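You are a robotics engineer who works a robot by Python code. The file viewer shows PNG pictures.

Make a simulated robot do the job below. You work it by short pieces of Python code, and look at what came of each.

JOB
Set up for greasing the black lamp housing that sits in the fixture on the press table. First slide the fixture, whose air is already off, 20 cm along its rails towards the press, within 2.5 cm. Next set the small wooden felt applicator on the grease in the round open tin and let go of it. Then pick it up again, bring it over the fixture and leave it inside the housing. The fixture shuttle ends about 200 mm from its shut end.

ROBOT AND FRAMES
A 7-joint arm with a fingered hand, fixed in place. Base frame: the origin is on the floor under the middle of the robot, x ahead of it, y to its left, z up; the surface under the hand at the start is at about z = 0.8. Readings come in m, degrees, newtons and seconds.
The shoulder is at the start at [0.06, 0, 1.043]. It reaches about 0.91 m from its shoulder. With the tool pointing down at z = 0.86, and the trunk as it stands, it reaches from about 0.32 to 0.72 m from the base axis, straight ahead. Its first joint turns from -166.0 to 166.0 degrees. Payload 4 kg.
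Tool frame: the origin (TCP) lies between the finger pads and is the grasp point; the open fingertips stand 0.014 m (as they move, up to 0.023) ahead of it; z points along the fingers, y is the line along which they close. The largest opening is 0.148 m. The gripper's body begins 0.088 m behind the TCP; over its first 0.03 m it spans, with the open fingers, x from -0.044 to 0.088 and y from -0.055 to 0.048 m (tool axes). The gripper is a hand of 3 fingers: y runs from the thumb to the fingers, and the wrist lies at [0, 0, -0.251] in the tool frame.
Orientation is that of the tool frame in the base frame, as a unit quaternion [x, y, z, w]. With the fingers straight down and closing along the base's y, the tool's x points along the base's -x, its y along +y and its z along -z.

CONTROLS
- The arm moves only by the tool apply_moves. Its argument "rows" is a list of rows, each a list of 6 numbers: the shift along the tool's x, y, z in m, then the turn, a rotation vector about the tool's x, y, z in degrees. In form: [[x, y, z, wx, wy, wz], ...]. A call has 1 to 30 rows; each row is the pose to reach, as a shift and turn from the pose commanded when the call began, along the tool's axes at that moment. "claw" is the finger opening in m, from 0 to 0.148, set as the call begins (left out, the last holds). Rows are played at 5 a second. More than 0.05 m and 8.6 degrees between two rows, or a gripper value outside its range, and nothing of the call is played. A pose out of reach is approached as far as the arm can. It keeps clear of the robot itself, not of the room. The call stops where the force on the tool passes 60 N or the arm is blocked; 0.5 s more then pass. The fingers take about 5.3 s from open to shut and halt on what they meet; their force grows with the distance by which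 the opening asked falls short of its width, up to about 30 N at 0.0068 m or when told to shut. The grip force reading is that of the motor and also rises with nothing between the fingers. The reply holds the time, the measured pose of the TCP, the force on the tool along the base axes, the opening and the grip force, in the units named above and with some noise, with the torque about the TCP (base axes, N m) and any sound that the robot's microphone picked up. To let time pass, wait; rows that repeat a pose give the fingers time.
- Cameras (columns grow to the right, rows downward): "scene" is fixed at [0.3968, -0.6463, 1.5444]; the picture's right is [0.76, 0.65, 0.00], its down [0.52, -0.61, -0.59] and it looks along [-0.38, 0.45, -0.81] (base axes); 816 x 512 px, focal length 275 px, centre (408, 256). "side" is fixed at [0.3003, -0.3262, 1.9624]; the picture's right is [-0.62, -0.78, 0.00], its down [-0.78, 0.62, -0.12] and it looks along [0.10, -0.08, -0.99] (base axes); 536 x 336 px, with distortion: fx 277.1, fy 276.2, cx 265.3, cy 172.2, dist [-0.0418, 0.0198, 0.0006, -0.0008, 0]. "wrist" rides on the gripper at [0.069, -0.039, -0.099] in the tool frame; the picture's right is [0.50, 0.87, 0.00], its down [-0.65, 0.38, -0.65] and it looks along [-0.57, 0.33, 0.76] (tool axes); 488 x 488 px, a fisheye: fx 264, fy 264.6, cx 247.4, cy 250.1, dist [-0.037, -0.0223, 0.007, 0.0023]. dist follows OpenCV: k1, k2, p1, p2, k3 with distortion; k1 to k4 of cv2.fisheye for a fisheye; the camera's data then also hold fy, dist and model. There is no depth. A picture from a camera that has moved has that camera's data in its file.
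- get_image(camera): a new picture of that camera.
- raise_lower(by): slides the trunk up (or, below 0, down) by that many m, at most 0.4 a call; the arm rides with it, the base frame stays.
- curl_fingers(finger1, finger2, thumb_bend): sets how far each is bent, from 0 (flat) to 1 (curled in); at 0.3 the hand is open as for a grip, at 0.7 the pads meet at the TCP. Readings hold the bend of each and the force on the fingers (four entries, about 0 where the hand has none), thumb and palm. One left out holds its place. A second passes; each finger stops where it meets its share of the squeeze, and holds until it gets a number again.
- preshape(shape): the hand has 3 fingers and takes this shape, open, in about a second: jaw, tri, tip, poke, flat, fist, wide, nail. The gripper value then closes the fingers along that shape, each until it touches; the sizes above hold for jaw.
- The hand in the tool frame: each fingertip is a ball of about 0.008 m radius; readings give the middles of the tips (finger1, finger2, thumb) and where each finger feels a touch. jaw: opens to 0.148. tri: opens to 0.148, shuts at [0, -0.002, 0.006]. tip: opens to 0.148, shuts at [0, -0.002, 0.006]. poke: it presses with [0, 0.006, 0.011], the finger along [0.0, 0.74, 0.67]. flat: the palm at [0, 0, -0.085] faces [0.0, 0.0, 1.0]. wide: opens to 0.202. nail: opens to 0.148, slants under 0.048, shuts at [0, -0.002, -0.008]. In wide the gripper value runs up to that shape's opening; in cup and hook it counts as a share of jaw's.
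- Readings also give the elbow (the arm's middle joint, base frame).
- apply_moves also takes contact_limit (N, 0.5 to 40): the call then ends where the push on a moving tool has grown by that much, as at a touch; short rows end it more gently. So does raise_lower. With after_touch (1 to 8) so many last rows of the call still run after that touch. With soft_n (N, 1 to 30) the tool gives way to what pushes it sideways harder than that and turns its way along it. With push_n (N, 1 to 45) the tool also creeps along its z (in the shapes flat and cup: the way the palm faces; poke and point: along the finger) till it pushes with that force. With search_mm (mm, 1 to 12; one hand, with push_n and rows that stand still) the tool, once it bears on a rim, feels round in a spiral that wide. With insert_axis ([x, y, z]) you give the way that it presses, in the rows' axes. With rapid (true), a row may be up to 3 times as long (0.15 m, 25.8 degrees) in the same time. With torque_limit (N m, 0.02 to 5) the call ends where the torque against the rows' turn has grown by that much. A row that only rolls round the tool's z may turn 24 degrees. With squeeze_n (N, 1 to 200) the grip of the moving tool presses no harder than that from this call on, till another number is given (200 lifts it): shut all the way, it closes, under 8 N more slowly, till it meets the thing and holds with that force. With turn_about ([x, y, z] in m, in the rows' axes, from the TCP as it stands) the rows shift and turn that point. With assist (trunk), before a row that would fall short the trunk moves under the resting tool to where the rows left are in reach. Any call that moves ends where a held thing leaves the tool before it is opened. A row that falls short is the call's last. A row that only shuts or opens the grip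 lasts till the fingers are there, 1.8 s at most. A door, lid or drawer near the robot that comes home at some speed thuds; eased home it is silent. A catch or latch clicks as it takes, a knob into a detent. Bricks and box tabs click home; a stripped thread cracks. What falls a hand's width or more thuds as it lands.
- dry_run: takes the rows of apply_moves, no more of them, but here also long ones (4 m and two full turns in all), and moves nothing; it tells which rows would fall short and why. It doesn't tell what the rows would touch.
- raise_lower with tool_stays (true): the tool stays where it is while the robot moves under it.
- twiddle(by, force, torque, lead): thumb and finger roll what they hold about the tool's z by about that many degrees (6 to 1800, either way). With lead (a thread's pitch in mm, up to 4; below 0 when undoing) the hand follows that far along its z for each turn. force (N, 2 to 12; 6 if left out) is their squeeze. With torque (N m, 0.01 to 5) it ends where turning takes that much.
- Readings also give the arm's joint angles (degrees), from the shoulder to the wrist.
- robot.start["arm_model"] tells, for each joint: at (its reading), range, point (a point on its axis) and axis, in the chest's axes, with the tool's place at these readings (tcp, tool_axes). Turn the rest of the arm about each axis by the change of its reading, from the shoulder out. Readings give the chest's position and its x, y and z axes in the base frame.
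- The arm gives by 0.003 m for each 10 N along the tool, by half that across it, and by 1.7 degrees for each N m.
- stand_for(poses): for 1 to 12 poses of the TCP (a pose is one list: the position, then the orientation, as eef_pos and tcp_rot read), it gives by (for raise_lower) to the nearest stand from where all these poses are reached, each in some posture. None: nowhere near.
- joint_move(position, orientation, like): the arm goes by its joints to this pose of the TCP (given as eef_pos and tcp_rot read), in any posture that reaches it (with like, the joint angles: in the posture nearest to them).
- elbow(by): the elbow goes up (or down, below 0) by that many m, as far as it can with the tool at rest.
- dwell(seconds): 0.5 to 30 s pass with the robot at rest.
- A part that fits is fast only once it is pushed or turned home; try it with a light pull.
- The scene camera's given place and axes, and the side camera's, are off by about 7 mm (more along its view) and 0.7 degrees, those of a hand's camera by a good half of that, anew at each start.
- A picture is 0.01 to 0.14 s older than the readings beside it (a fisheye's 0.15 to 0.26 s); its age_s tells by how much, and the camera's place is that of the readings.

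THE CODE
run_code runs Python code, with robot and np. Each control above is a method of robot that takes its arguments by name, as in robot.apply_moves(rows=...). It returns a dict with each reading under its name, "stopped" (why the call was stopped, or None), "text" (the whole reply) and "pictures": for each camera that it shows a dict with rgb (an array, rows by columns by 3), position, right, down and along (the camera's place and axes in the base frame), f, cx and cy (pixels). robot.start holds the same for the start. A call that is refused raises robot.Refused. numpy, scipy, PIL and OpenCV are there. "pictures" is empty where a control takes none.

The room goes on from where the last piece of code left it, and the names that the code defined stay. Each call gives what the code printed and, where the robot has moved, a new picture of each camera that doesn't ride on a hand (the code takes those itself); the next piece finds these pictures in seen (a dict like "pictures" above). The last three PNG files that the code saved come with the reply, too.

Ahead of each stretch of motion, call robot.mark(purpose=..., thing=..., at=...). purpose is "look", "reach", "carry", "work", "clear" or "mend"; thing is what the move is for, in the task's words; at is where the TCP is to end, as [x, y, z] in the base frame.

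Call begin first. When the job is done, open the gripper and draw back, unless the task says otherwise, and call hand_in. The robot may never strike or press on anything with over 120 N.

Request:
begin()

```text
The code runs in /workdir/runs/start0.
t: 0.0
eef_pos: [0.1349, -0.3714, 1.2869]
tcp_rot: [0.0, 1.0, -0.002, 0.0]
wrist_force: [0.7, 0.0, 0.4]
ft_torque: [0.04, -0.01, 0.0]
grip_width: 0.1479
grasp_force: 0.0
shape: jaw
bend: [0.3, 0.3, 0.3]
finger forces: [0.1, 0.0, 0.0, 0.0, 0.0, 0.1]
fingertips: [[0.0708, 0.0409, 0.0057], [-0.0708, 0.0411, 0.0063], [-0.0002, -0.0818, 0.006]]
joint angles: [78.6, 11.3, 0.0, 53.3, 0.0, 115.2, -168.6]
elbow: [0.0794, -0.1005, 1.3631]
trunk travel left (down, up): [-0.478, 0.112]
chest position: [0.0019, 0.0001, 1.0424]
chest axes: [[1.0, 0.0, 0.0], [0.0, 1.0, 0.0], [0.0, 0.0, 1.0]]
at 0 s; pictures: scene, side
```

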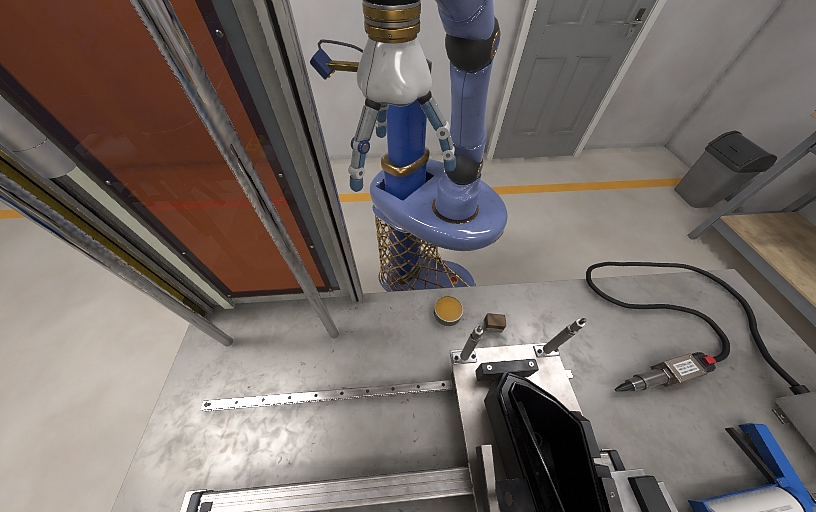

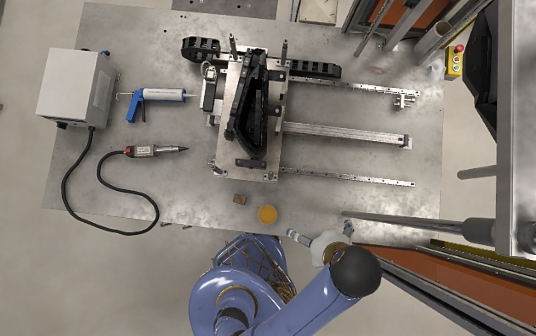

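```python
from PIL import Image
import cv2
st=robot.start
print(st.keys())
for k,v in st['pictures'].items():
    print(k,{a:b for a,b in v.items() if a!='rgb'})
print(st['arm_model'])
sc=st['pictures']['scene']; sd=st['pictures']['side']
Image.fromarray(sc['rgb']).resize((1632,1024),Image.LANCZOS).save('sc.png')
Image.fromarray(sd['rgb']).resize((1608,1008),Image.LANCZOS).save('sd.png')
w=robot.get_image(camera='wrist')
print(w.keys()); wr=w['pictures']['wrist']; print({a:b for a,b in wr.items() if a!='rgb'})
Image.fromarray(wr['rgb']).resize((976,976),Image.LANCZOS).save('wr.png')
```

```text
dict_keys(['stopped', 'text', 't', 'eef_pos', 'tcp_rot', 'wrist_force', 'ft_torque', 'grip_width', 'grasp_force', 'shape', 'bend', 'finger forces', 'fingertips', 'joint angles', 'elbow', 'trunk travel left (down, up)', 'chest position', 'chest axes', 'pictures', 'arm_model'])
scene {'position': array([ 0.3968, -0.6463,  1.5444]), 'right': array([0.7604, 0.6494, 0.    ]), 'down': array([ 0.5231, -0.6126, -0.5926]), 'along': array([-0.3848,  0.4506, -0.8055]), 'f': 275.1, 'cx': 408.0, 'cy': 256.0, 'age_s': 0.032}
wrist {'position': array([ 0.0662, -0.4107,  1.3855]), 'right': array([-0.5   ,  0.866 , -0.0033]), 'down': array([0.6547, 0.3805, 0.6531]), 'along': array([ 0.5668,  0.3245, -0.7572]), 'f': 264.0, 'cx': 247.4, 'cy': 250.1, 'fy': 264.6, 'dist': array([-0.037 , -0.0223,  0.007 ,  0.0023]), 'model': 'fisheye', 'age_s': 0.209}
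side {'position': array([ 0.3003, -0.3262,  1.9624]), 'right': array([-0.6233, -0.782 ,  0.    ]), 'down': array([-0.7761,  0.6186, -0.1224]), 'along': array([ 0.0957, -0.0763, -0.9925]), 'f': 277.1, 'cx': 265.3, 'cy': 172.2, 'fy': 276.2, 'dist': array([-0.0418,  0.0198,  0.0006, -0.0008,  0.    ]), 'model': 'radial', 'age_s': 0.04}
{'at': [78.59, 11.28, 0.0, 53.31, 0.0, 115.16, -168.59], 'range': [[-164.0, 164.0], [-84.0, 118.0], [-147.0, 147.0], [2.0, 147.0], [-164.0, 164.0], [-115.0, 115.0], [-172.0, 172.0]], 'point': [[0.06, 0.0, -0.1617], [0.06, 0.0, 0.0002], [0.0639, -0.0193, 0.0992], [0.0802, -0.0996, 0.3232], [0.0955, -0.1759, 0.4005], [0.1349, -0.3706, 0.4949], [0.1349, -0.3709, 0.4249]], 'axis': [[0.0, 0.0, -1.0], [0.9802, 0.1978, 0.0], [0.0387, -0.1916, 0.9807], [0.9802, 0.1979, 0.0], [0.1787, -0.8854, 0.4291], [0.9802, 0.1978, -0.0001], [0.0008, -0.0042, -1.0]], 'slides': [False, False, False, False, False, False, False], 'tcp': [0.135, -0.3716, 0.2442], 'tool_axes': [[-1.0, 0.0001, -0.0008], [0.0001, 1.0, -0.0042], [0.0008, -0.0042, -1.0]]}
dict_keys(['stopped', 'text', 'taken', 'pictures'])
{'position': array([ 0.0662, -0.4107,  1.3855]), 'right': array([-0.5   ,  0.866 , -0.0033]), 'down': array([0.6547, 0.3805, 0.6531]), 'along': array([ 0.5668,  0.3245, -0.7572]), 'f': 264.0, 'cx': 247.4, 'cy': 250.1, 'fy': 264.6, 'dist': array([-0.037 , -0.0223,  0.007 ,  0.0023]), 'model': 'fisheye', 'age_s': 0.209}
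at 0 s; pictures: sc.png, sd.png, wr.png
```

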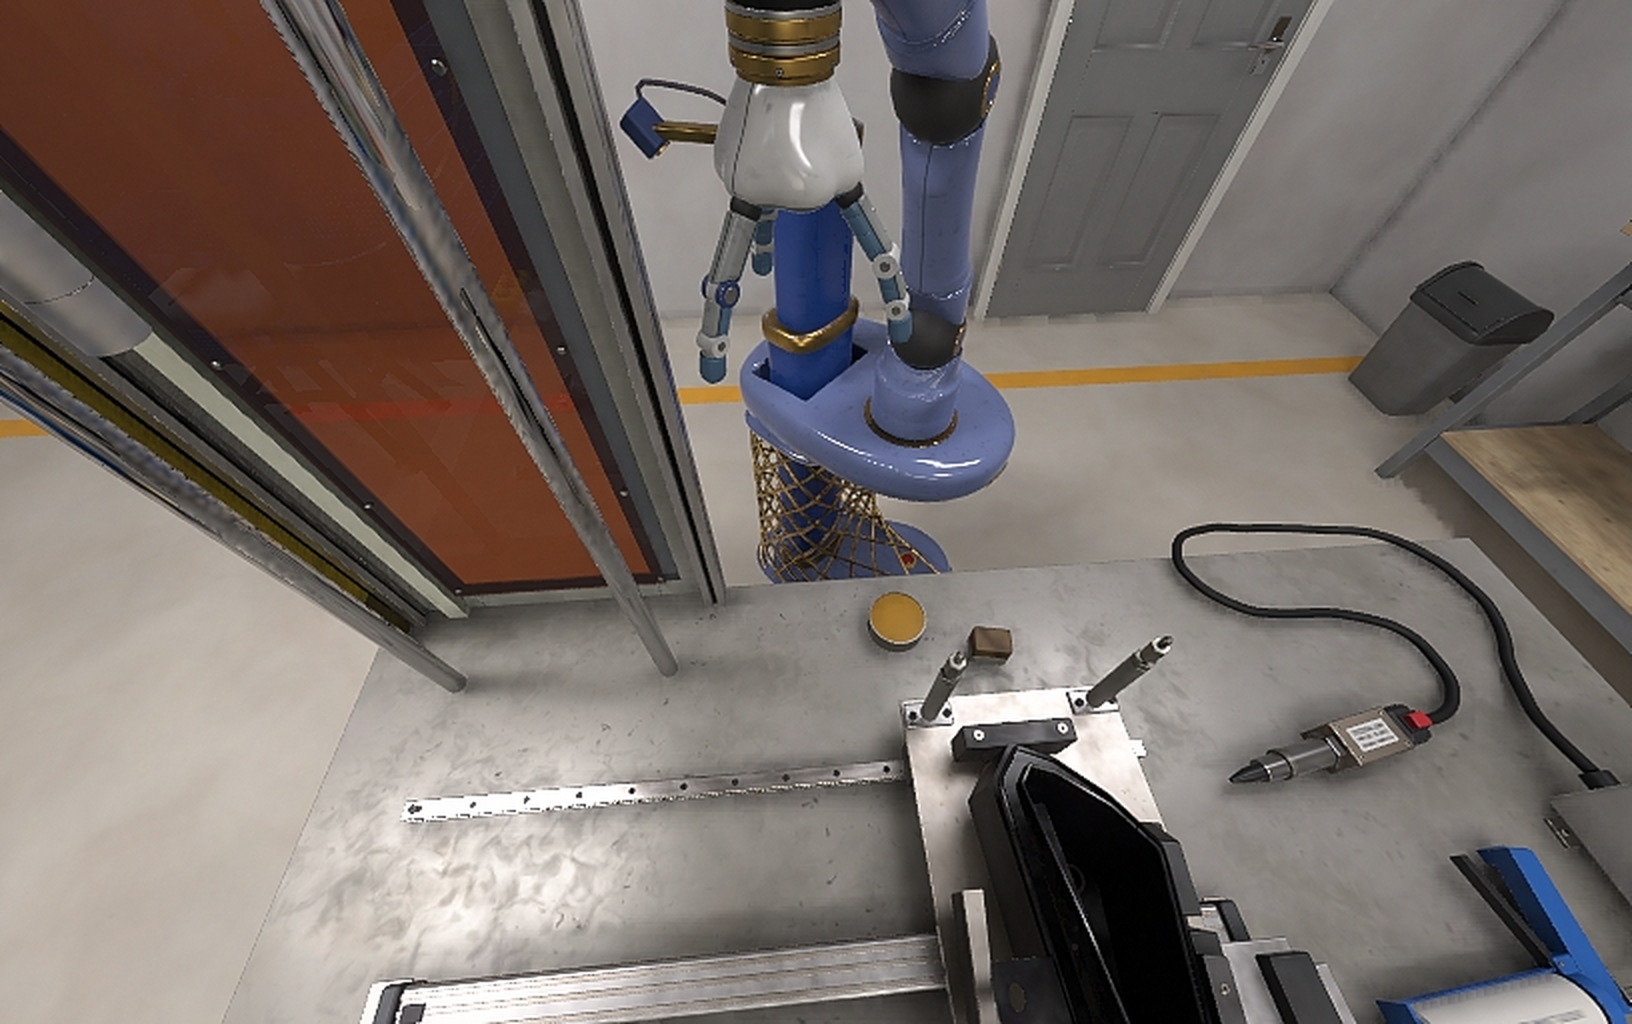

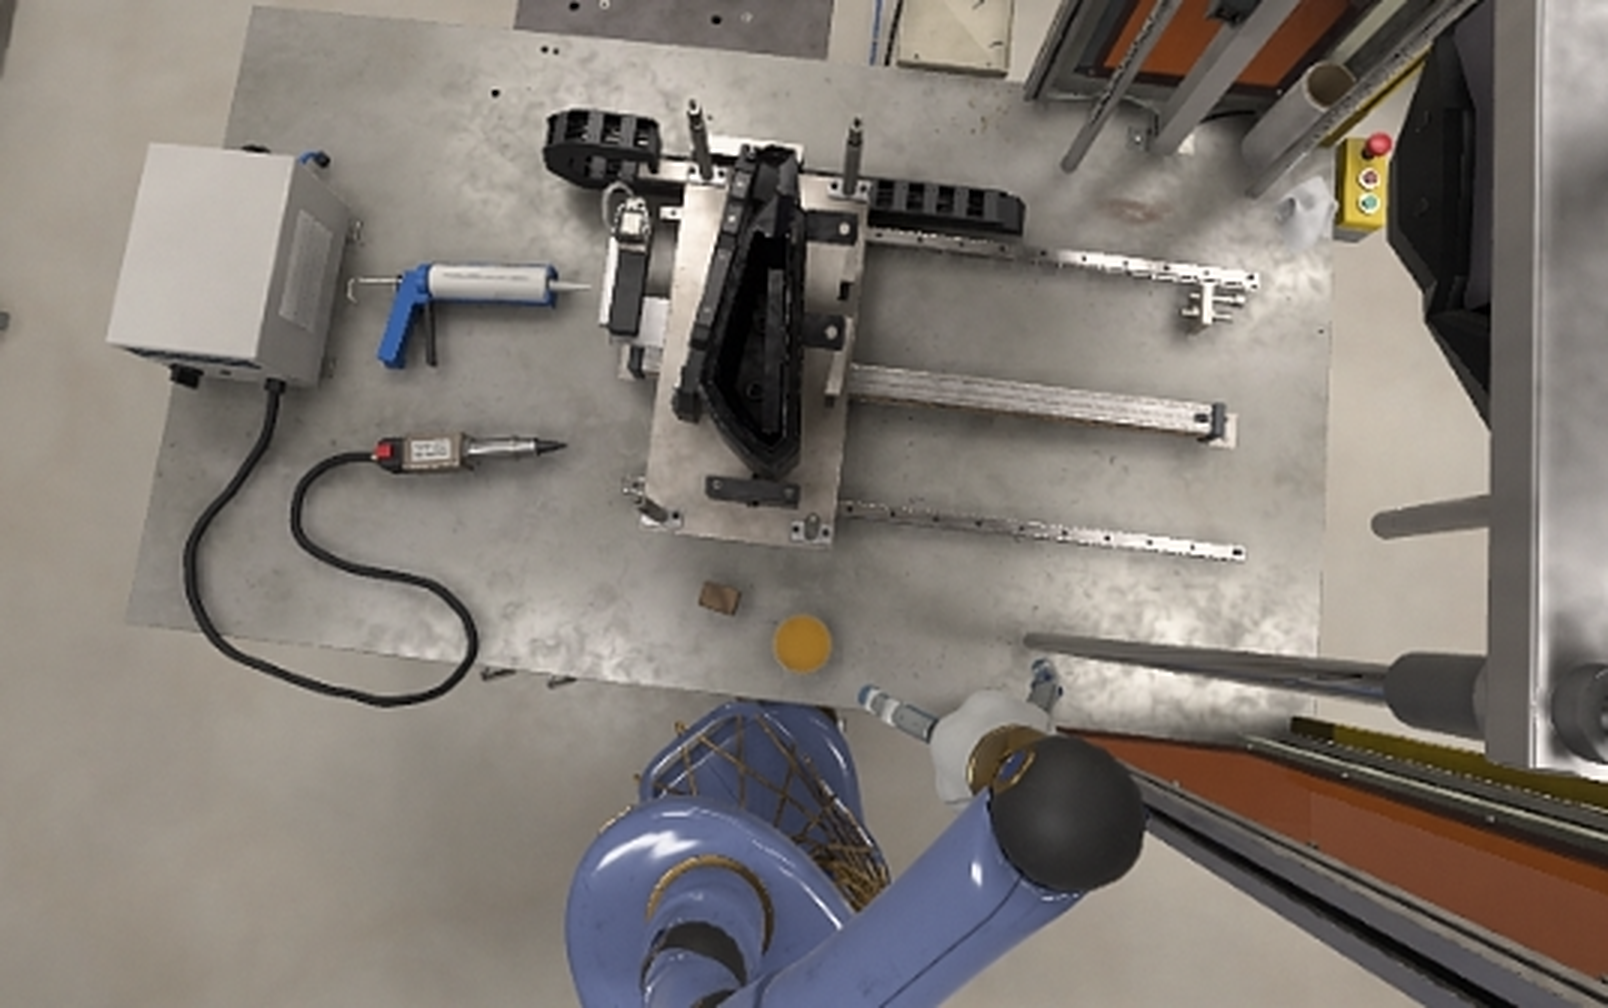

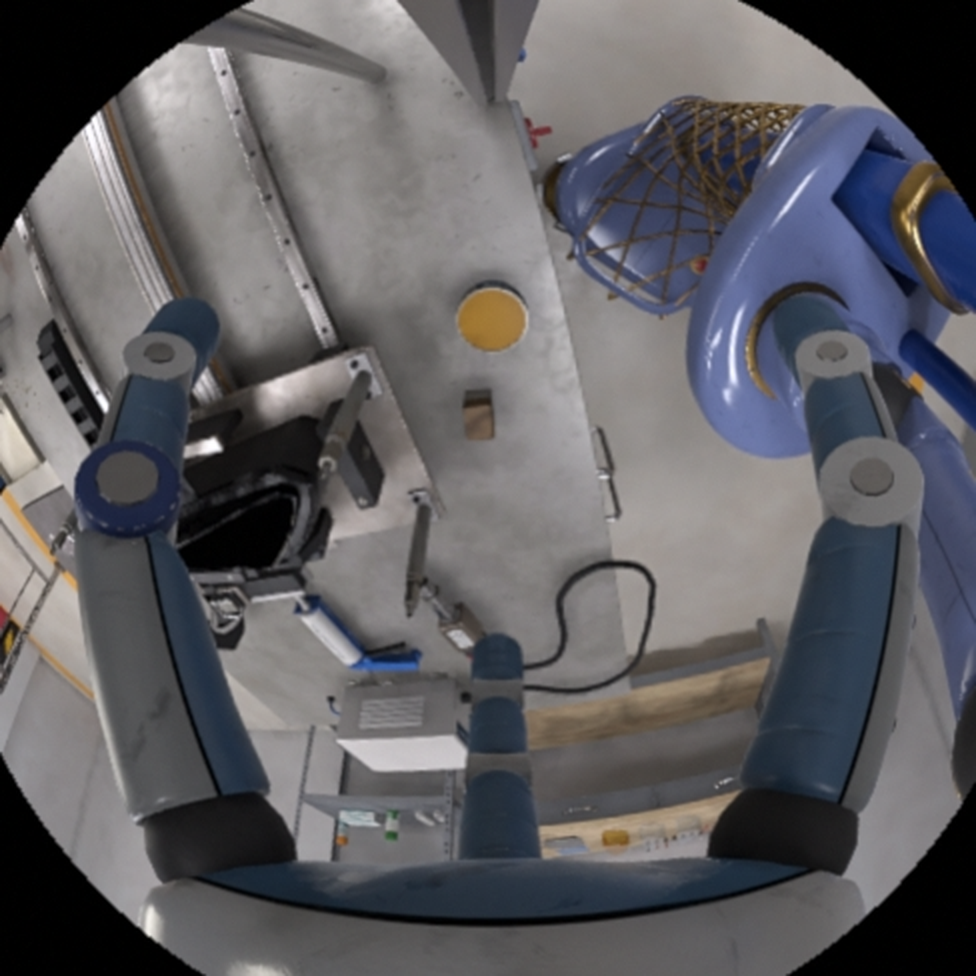

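```python
from scipy.spatial.transform import Rotation as Rot
from PIL import ImageDraw
def Kof(c): return np.array([[c['f'],0,c['cx']],[0,c.get('fy',c['f']),c['cy']],[0,0,1.]])
def Rof(c): return np.stack([c['right'],c['down'],c['along']],1)
def ray(c,u,v):
    p=np.array([[[u,v]]],float)
    m=c.get('model')
    if m=='fisheye': q=cv2.fisheye.undistortPoints(p,Kof(c),np.array(c['dist'],float))[0,0]
    elif m: q=cv2.undistortPoints(p,Kof(c),np.array(c['dist'],float))[0,0]
    else: q=[(u-c['cx'])/c['f'],(v-c['cy'])/c['f']]
    d=Rof(c)@np.array([q[0],q[1],1.]); return d/np.linalg.norm(d)
def proj(c,P):
    P=np.atleast_2d(np.array(P,float)); X=(P-c['position'])@Rof(c)
    m=c.get('model')
    if m=='fisheye': return cv2.fisheye.projectPoints(X[None],np.zeros(3),np.zeros(3),Kof(c),np.array(c['dist'],float))[0][0]
    if m: return cv2.projectPoints(X,np.zeros(3),np.zeros(3),Kof(c),np.array(c['dist'],float))[0][:,0]
    return np.stack([X[:,0]/X[:,2]*c['f']+c['cx'],X[:,1]/X[:,2]*c['f']+c['cy']],1)
def onz(c,u,v,z):
    d=ray(c,u,v); return c['position']+d*(z-c['position'][2])/d[2]
def tri(*obs):
    A=np.zeros((3,3));b=np.zeros(3)
    for c,u,v in obs:
        d=ray(c,u,v);M=np.eye(3)-np.outer(d,d);A+=M;b+=M@c['position']
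    P=np.linalg.solve(A,b)
    return P,[np.round(proj(c,P)[0]-[u,v],1) for c,u,v in obs]
def crop(c,x0,y0,x1,y1,s,name,gamma=1.0,step=10,pts=None):
    im=c['rgb'][y0:y1,x0:x1].astype(float)/255
    im=(im**gamma*255).astype(np.uint8)
    I=Image.fromarray(im).resize(((x1-x0)*s,(y1-y0)*s),Image.BICUBIC)
    D=ImageDraw.Draw(I)
    for x in range((x0//step+1)*step,x1,step):
        X=(x-x0+.5)*s; D.line([X,0,X,8],fill=(255,0,0)); D.text((X+2,8),str(x),fill=(255,0,0))
    for y in range((y0//step+1)*step,y1,step):
        Y=(y-y0+.5)*s; D.line([0,Y,8,Y],fill=(255,0,0)); D.text((10,Y-5),str(y),fill=(255,0,0))
    if pts is not None:
        for u,v in proj(c,pts):
            X=(u-x0+.5)*s;Y=(v-y0+.5)*s; D.ellipse([X-2,Y-2,X+2,Y+2],fill=(0,255,0))
    I.save(name)
np.set_printoptions(precision=4,suppress=True)
crop(sc,420,280,680,512,5,'a.png',0.7)
crop(sd,170,20,330,235,6,'b.png',0.7)
crop(wr,70,120,290,340,5,'c.png',0.7)
```

```text
at 0 s; pictures: a.png, b.png, c.png
```

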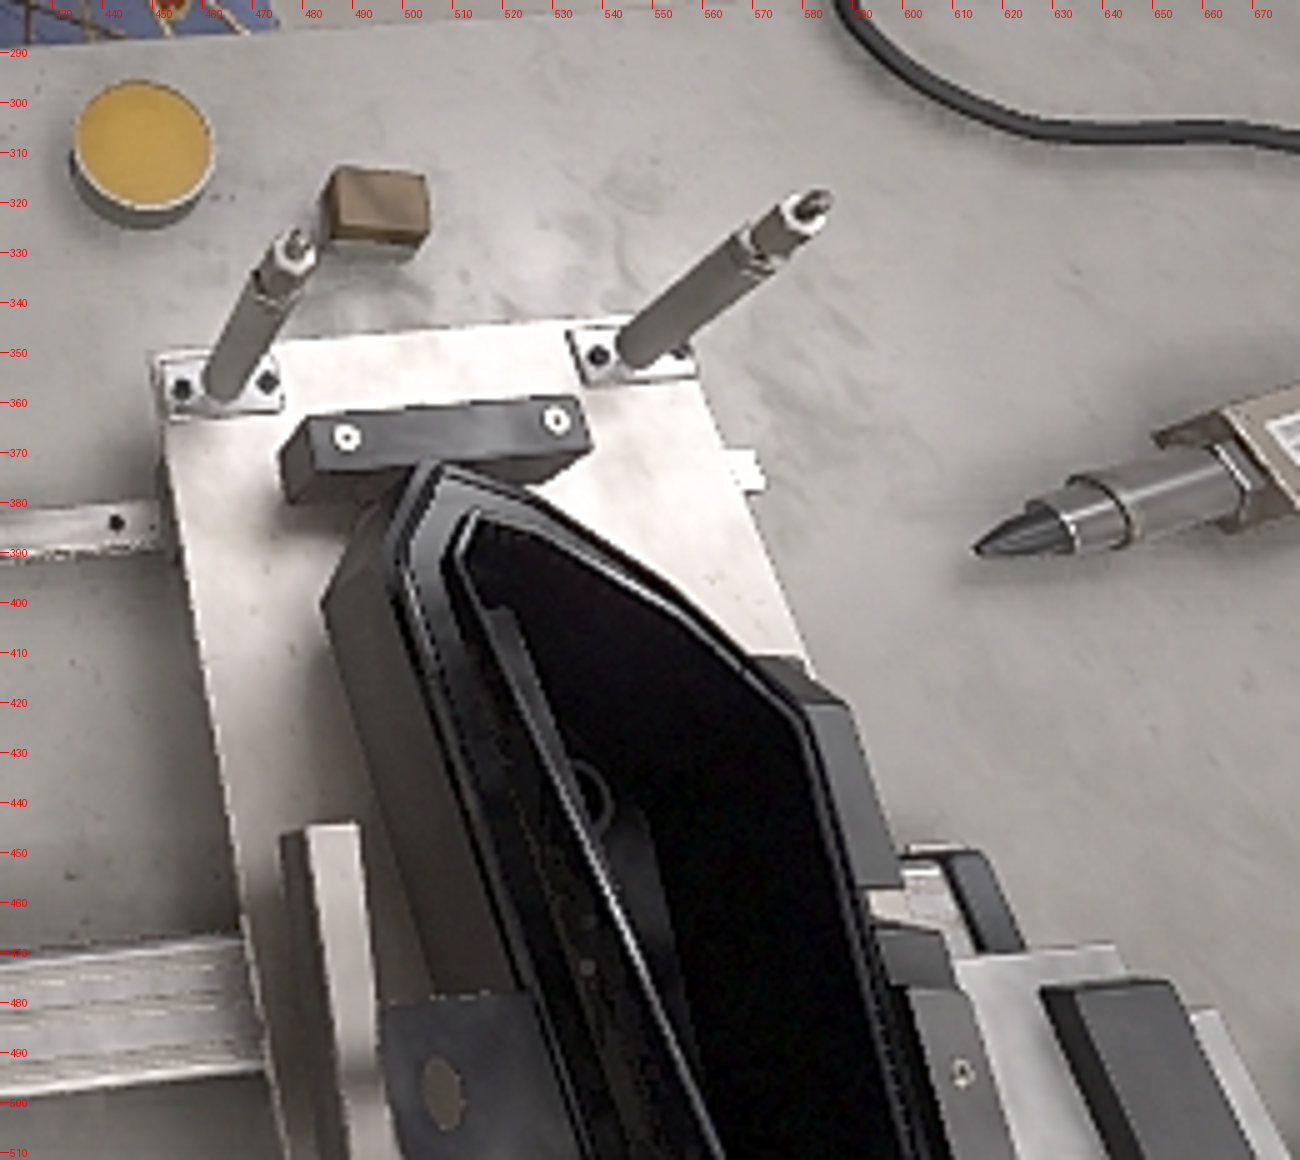

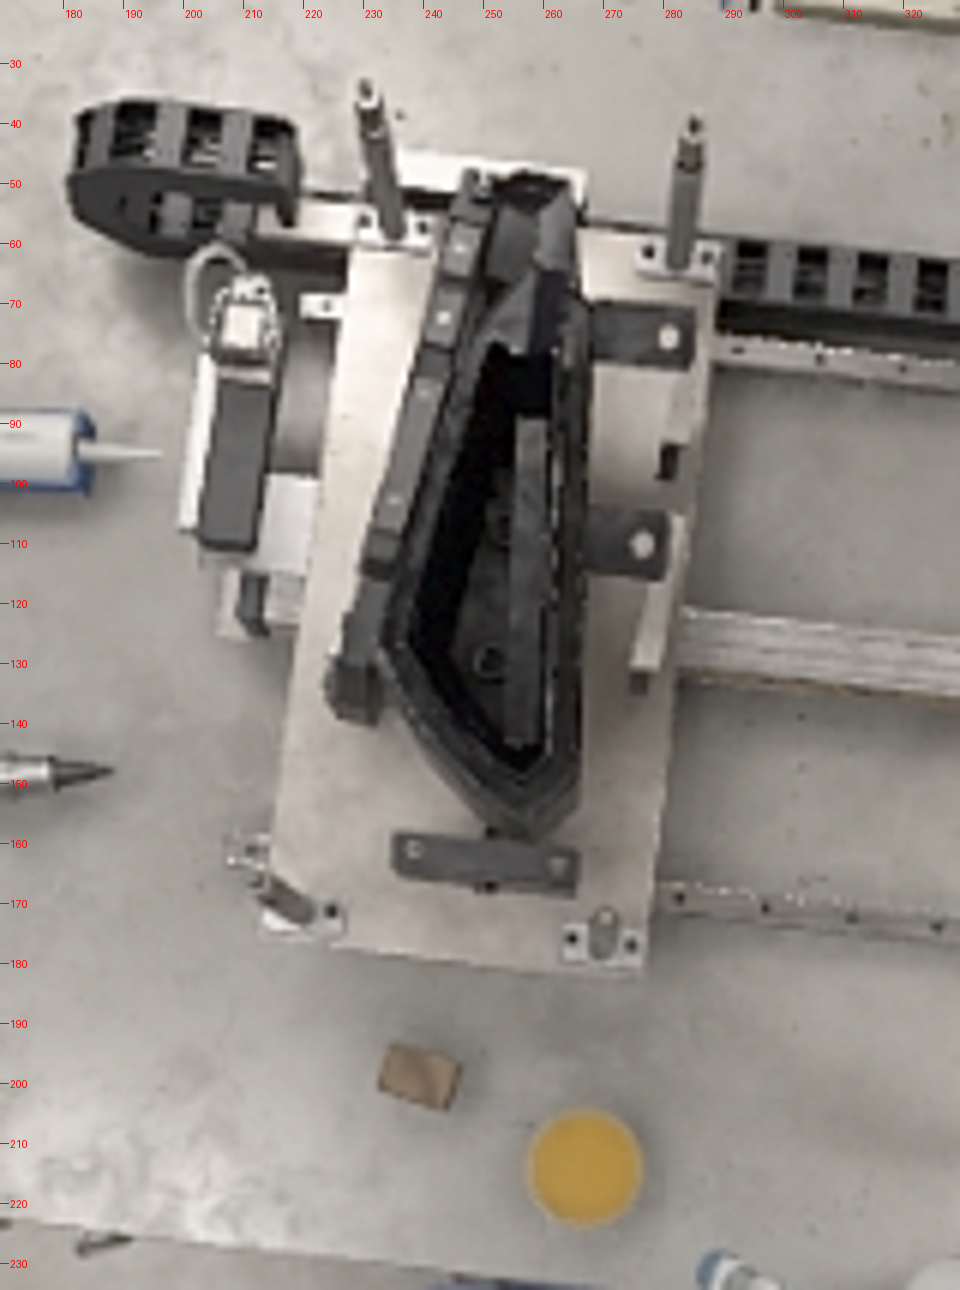

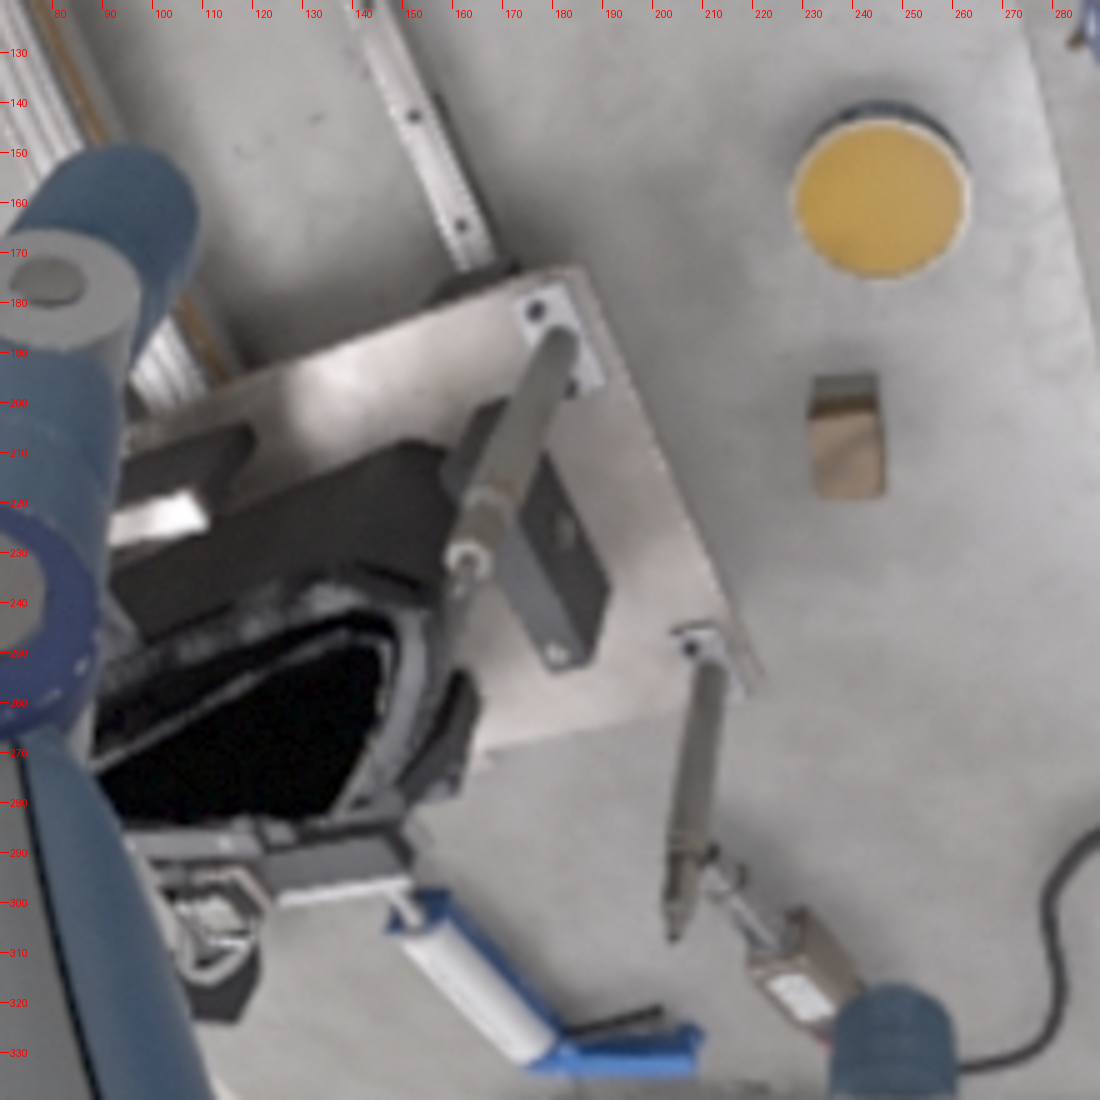

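```python
F={'tin':[(448.2,308.3),(267,214),(245.5,159.3)],
'Atip':[(479,326),(270.5,172),(160.5,240)],
'Ash':[(478.3,329.5),(270.4,172.3),(163,231.5)],
'Btip':[(584.5,318),None,(204,307.5)],
'bA1':[(456,357),(274.5,177),(176.7,181.7)],
'bA2':[(473,356),(264.7,175.8),(184,197.3)],
'bB1':[(539.3,350.7),(224.5,171.3),(207.5,249.2)],
'blk1':[(489,367),(262.5,163.3),None],
'blk2':[(531,363.5),(238.3,160.8),(181,250)],
'r1':[(443,384),(282.7,169),(161.7,164.6)],
'r2':[(418,386.3),(297,170.7),(152.3,142.7)],
'app':[(495.3,320),(239.3,198.8),(239,211)],
}
for k,v in F.items():
    print(k,*tri(*[(c,*p) for c,p in zip((sc,sd,wr),v) if p]))
crop(sc,190,270,470,512,5,'a.png',1)
crop(sd,270,60,450,235,7,'b.png',1)
crop(wr,0,0,280,200,5,'c.png',1)
```

```text
tin [ 0.263  -0.3086  0.8176] [array([0.8, 1.3]), array([0.6, 2.1]), array([-1.7,  1.3])]
Atip [ 0.3726 -0.4079  1.0512] [array([2. , 1.5]), array([0.5, 1.7]), array([-1.5,  0.2])]
Ash [ 0.3732 -0.4079  1.0304] [array([0.7, 2.3]), array([0.3, 2. ]), array([-1.1,  1.6])]
Btip [ 0.5133 -0.2616  1.045 ] [array([-1.1,  0.8]), array([0.6, 1. ])]
bA1 [ 0.3614 -0.4246  0.87  ] [array([1. , 1.7]), array([0.6, 1.6]), array([-0.7,  1. ])]
bA2 [ 0.3903 -0.3958  0.8701] [array([0.9, 1.4]), array([0.2, 1.6]), array([-1.3,  0.5])]
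bB1 [ 0.5047 -0.282   0.8705] [array([0.4, 1.5]), array([0. , 1.5]), array([-0.9,  0.8])]
blk1 [ 0.4286 -0.4179  0.9414] [array([1.3, 0.7]), array([0.6, 0.5])]
blk2 [ 0.4941 -0.3496  0.9242] [array([0.1, 1.8]), array([-0. ,  1.5]), array([-0.8,  1. ])]
r1 [ 0.3704 -0.4787  0.8069] [array([0.9, 1.7]), array([0.6, 1.5]), array([-0.6,  0.9])]
r2 [ 0.327  -0.5222  0.806 ] [array([1.2, 1.7]), array([0.8, 1.4]), array([-0.5,  0.8])]
app [ 0.3837 -0.2585  0.8318] [array([1. , 0.9]), array([0.2, 1.8]), array([-1.7,  0.3])]
at 0 s; pictures: a.png, b.png, c.png
```

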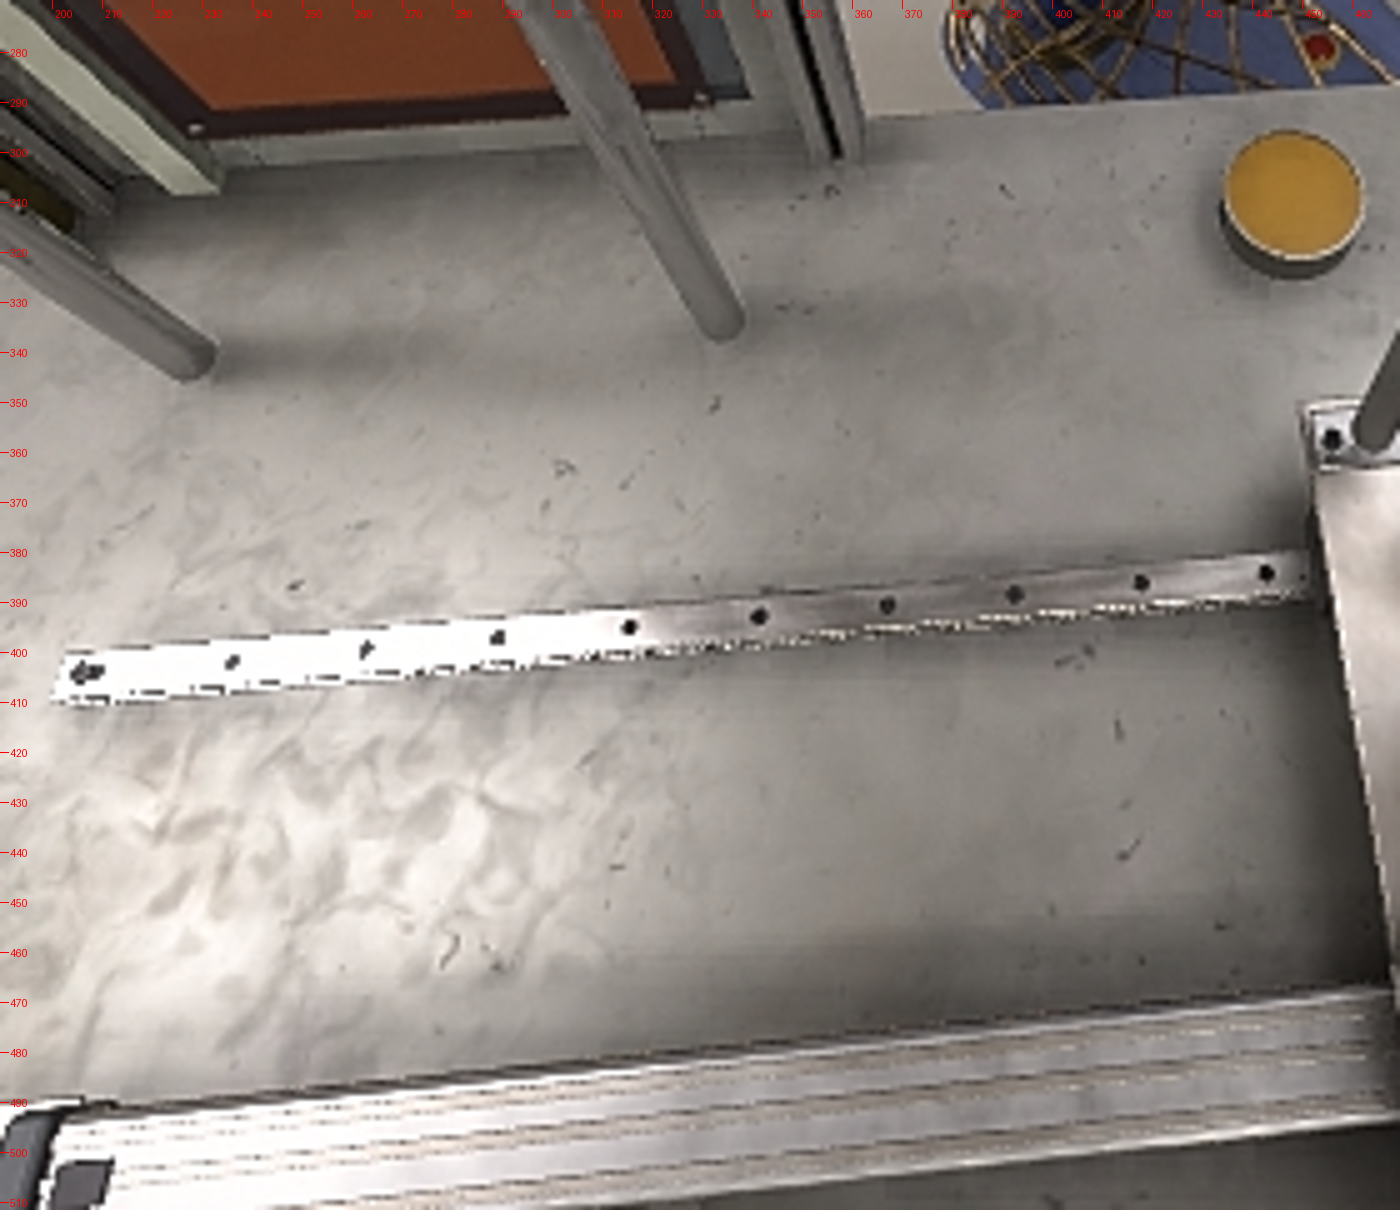

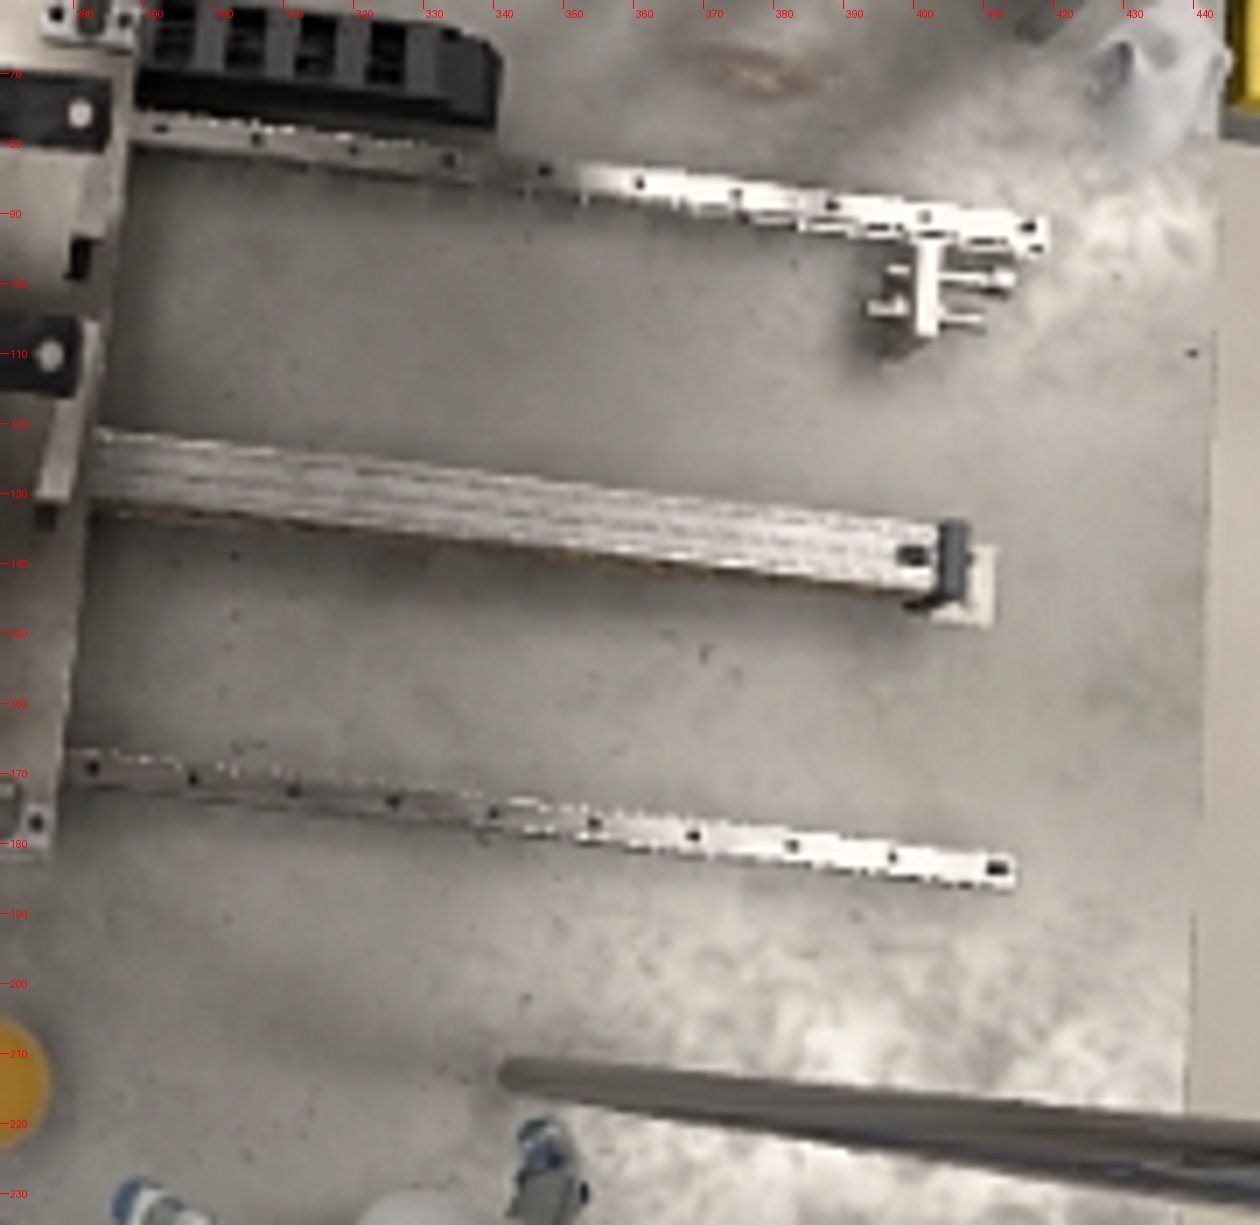

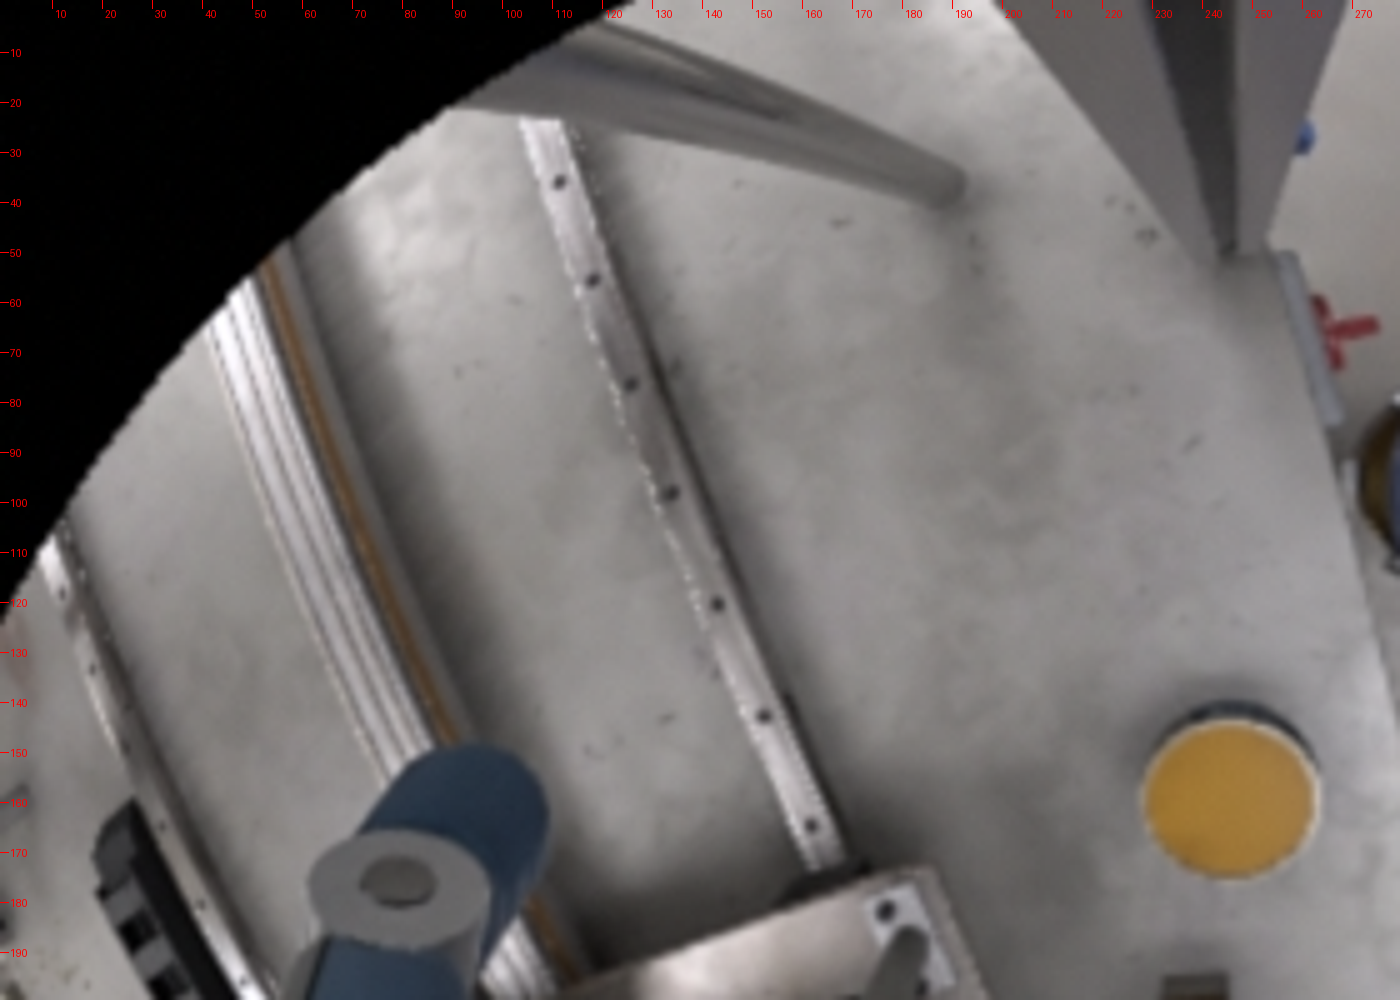

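```python
rs=[(442.8,384),(417.8,386),(392.5,388.3),(367,390.6),(341.5,392.7),(315.5,395),(289,397),(262.7,399.3),(236,402)]
rd=[(282.7,169.2),(297.1,170.7),(311.5,172.5),(325.8,174),(340,175.6),(354.4,177.2),(368.6,178.8),(382.8,180.3),(397,182)]
rw=[(161.8,164.6),(152.3,142.7),(143,120.4),(133.8,98.1),(125.7,76.4),(118,55.5),(111.4,35.8),None,None]
for i in range(9):
    F['r%d'%(i+1)]=[rs[i],rd[i],rw[i]]
    print(i,*tri(*[(c,*p) for c,p in zip((sc,sd,wr),F['r%d'%(i+1)]) if p]))
R0=Rot.from_quat(st['tcp_rot']); p0=np.array(st['eef_pos'])
tips=R0.apply(st['fingertips'])+p0
print(tips)
for c in (sc,sd,wr): print(proj(c,tips))
crop(sc,330,100,480,210,8,'a.png',0.8,pts=tips)
crop(sd,270,200,380,280,10,'b.png',0.8,pts=tips)
crop(wr,40,120,470,380,3,'c.png',0.8,step=20,pts=tips)
```

```text
0 [ 0.37   -0.4786  0.8066] [array([1. , 1.6]), array([0.6, 1.4]), array([-0.5,  0.7])]
1 [ 0.3265 -0.5222  0.8072] [array([1.2, 1.7]), array([0.8, 1.5]), array([-0.6,  0.8])]
2 [ 0.2828 -0.5657  0.8071] [array([1.5, 1.5]), array([0.9, 1.3]), array([-0.6,  0.7])]
3 [ 0.2395 -0.6095  0.8079] [array([1.7, 1.5]), array([1.2, 1.3]), array([-0.5,  0.9])]
4 [ 0.1962 -0.6525  0.8083] [array([2. , 1.5]), array([1.4, 1.4]), array([-0.7,  1. ])]
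5 [ 0.1528 -0.6961  0.8095] [array([2.2, 1.3]), array([1.6, 1.4]), array([-0.7,  1.1])]
6 [ 0.1093 -0.739   0.8111] [array([2.7, 1.2]), array([1.9, 1.5]), array([-1. ,  1.2])]
7 [ 0.078  -0.7739  0.8418] [array([ 3.5, -0.4]), array([ 1.9, -0.1])]
8 [ 0.0362 -0.8161  0.8414] [array([ 3.7, -0.7]), array([ 1.9, -0.2])]
[[ 0.0641 -0.3305  1.281 ]
 [ 0.2057 -0.3303  1.2804]
 [ 0.1351 -0.4532  1.2812]]
[[380.6756 135.4507]
 [446.441  167.9851]
 [357.3334 187.7097]]
[[328.5553 282.8586]
 [291.0182 235.8625]
 [348.497  226.7639]]
[[397.2572 167.1999]
 [247.6788 324.2029]
 [ 97.6801 167.229 ]]
at 0 s; pictures: a.png, b.png, c.png
```

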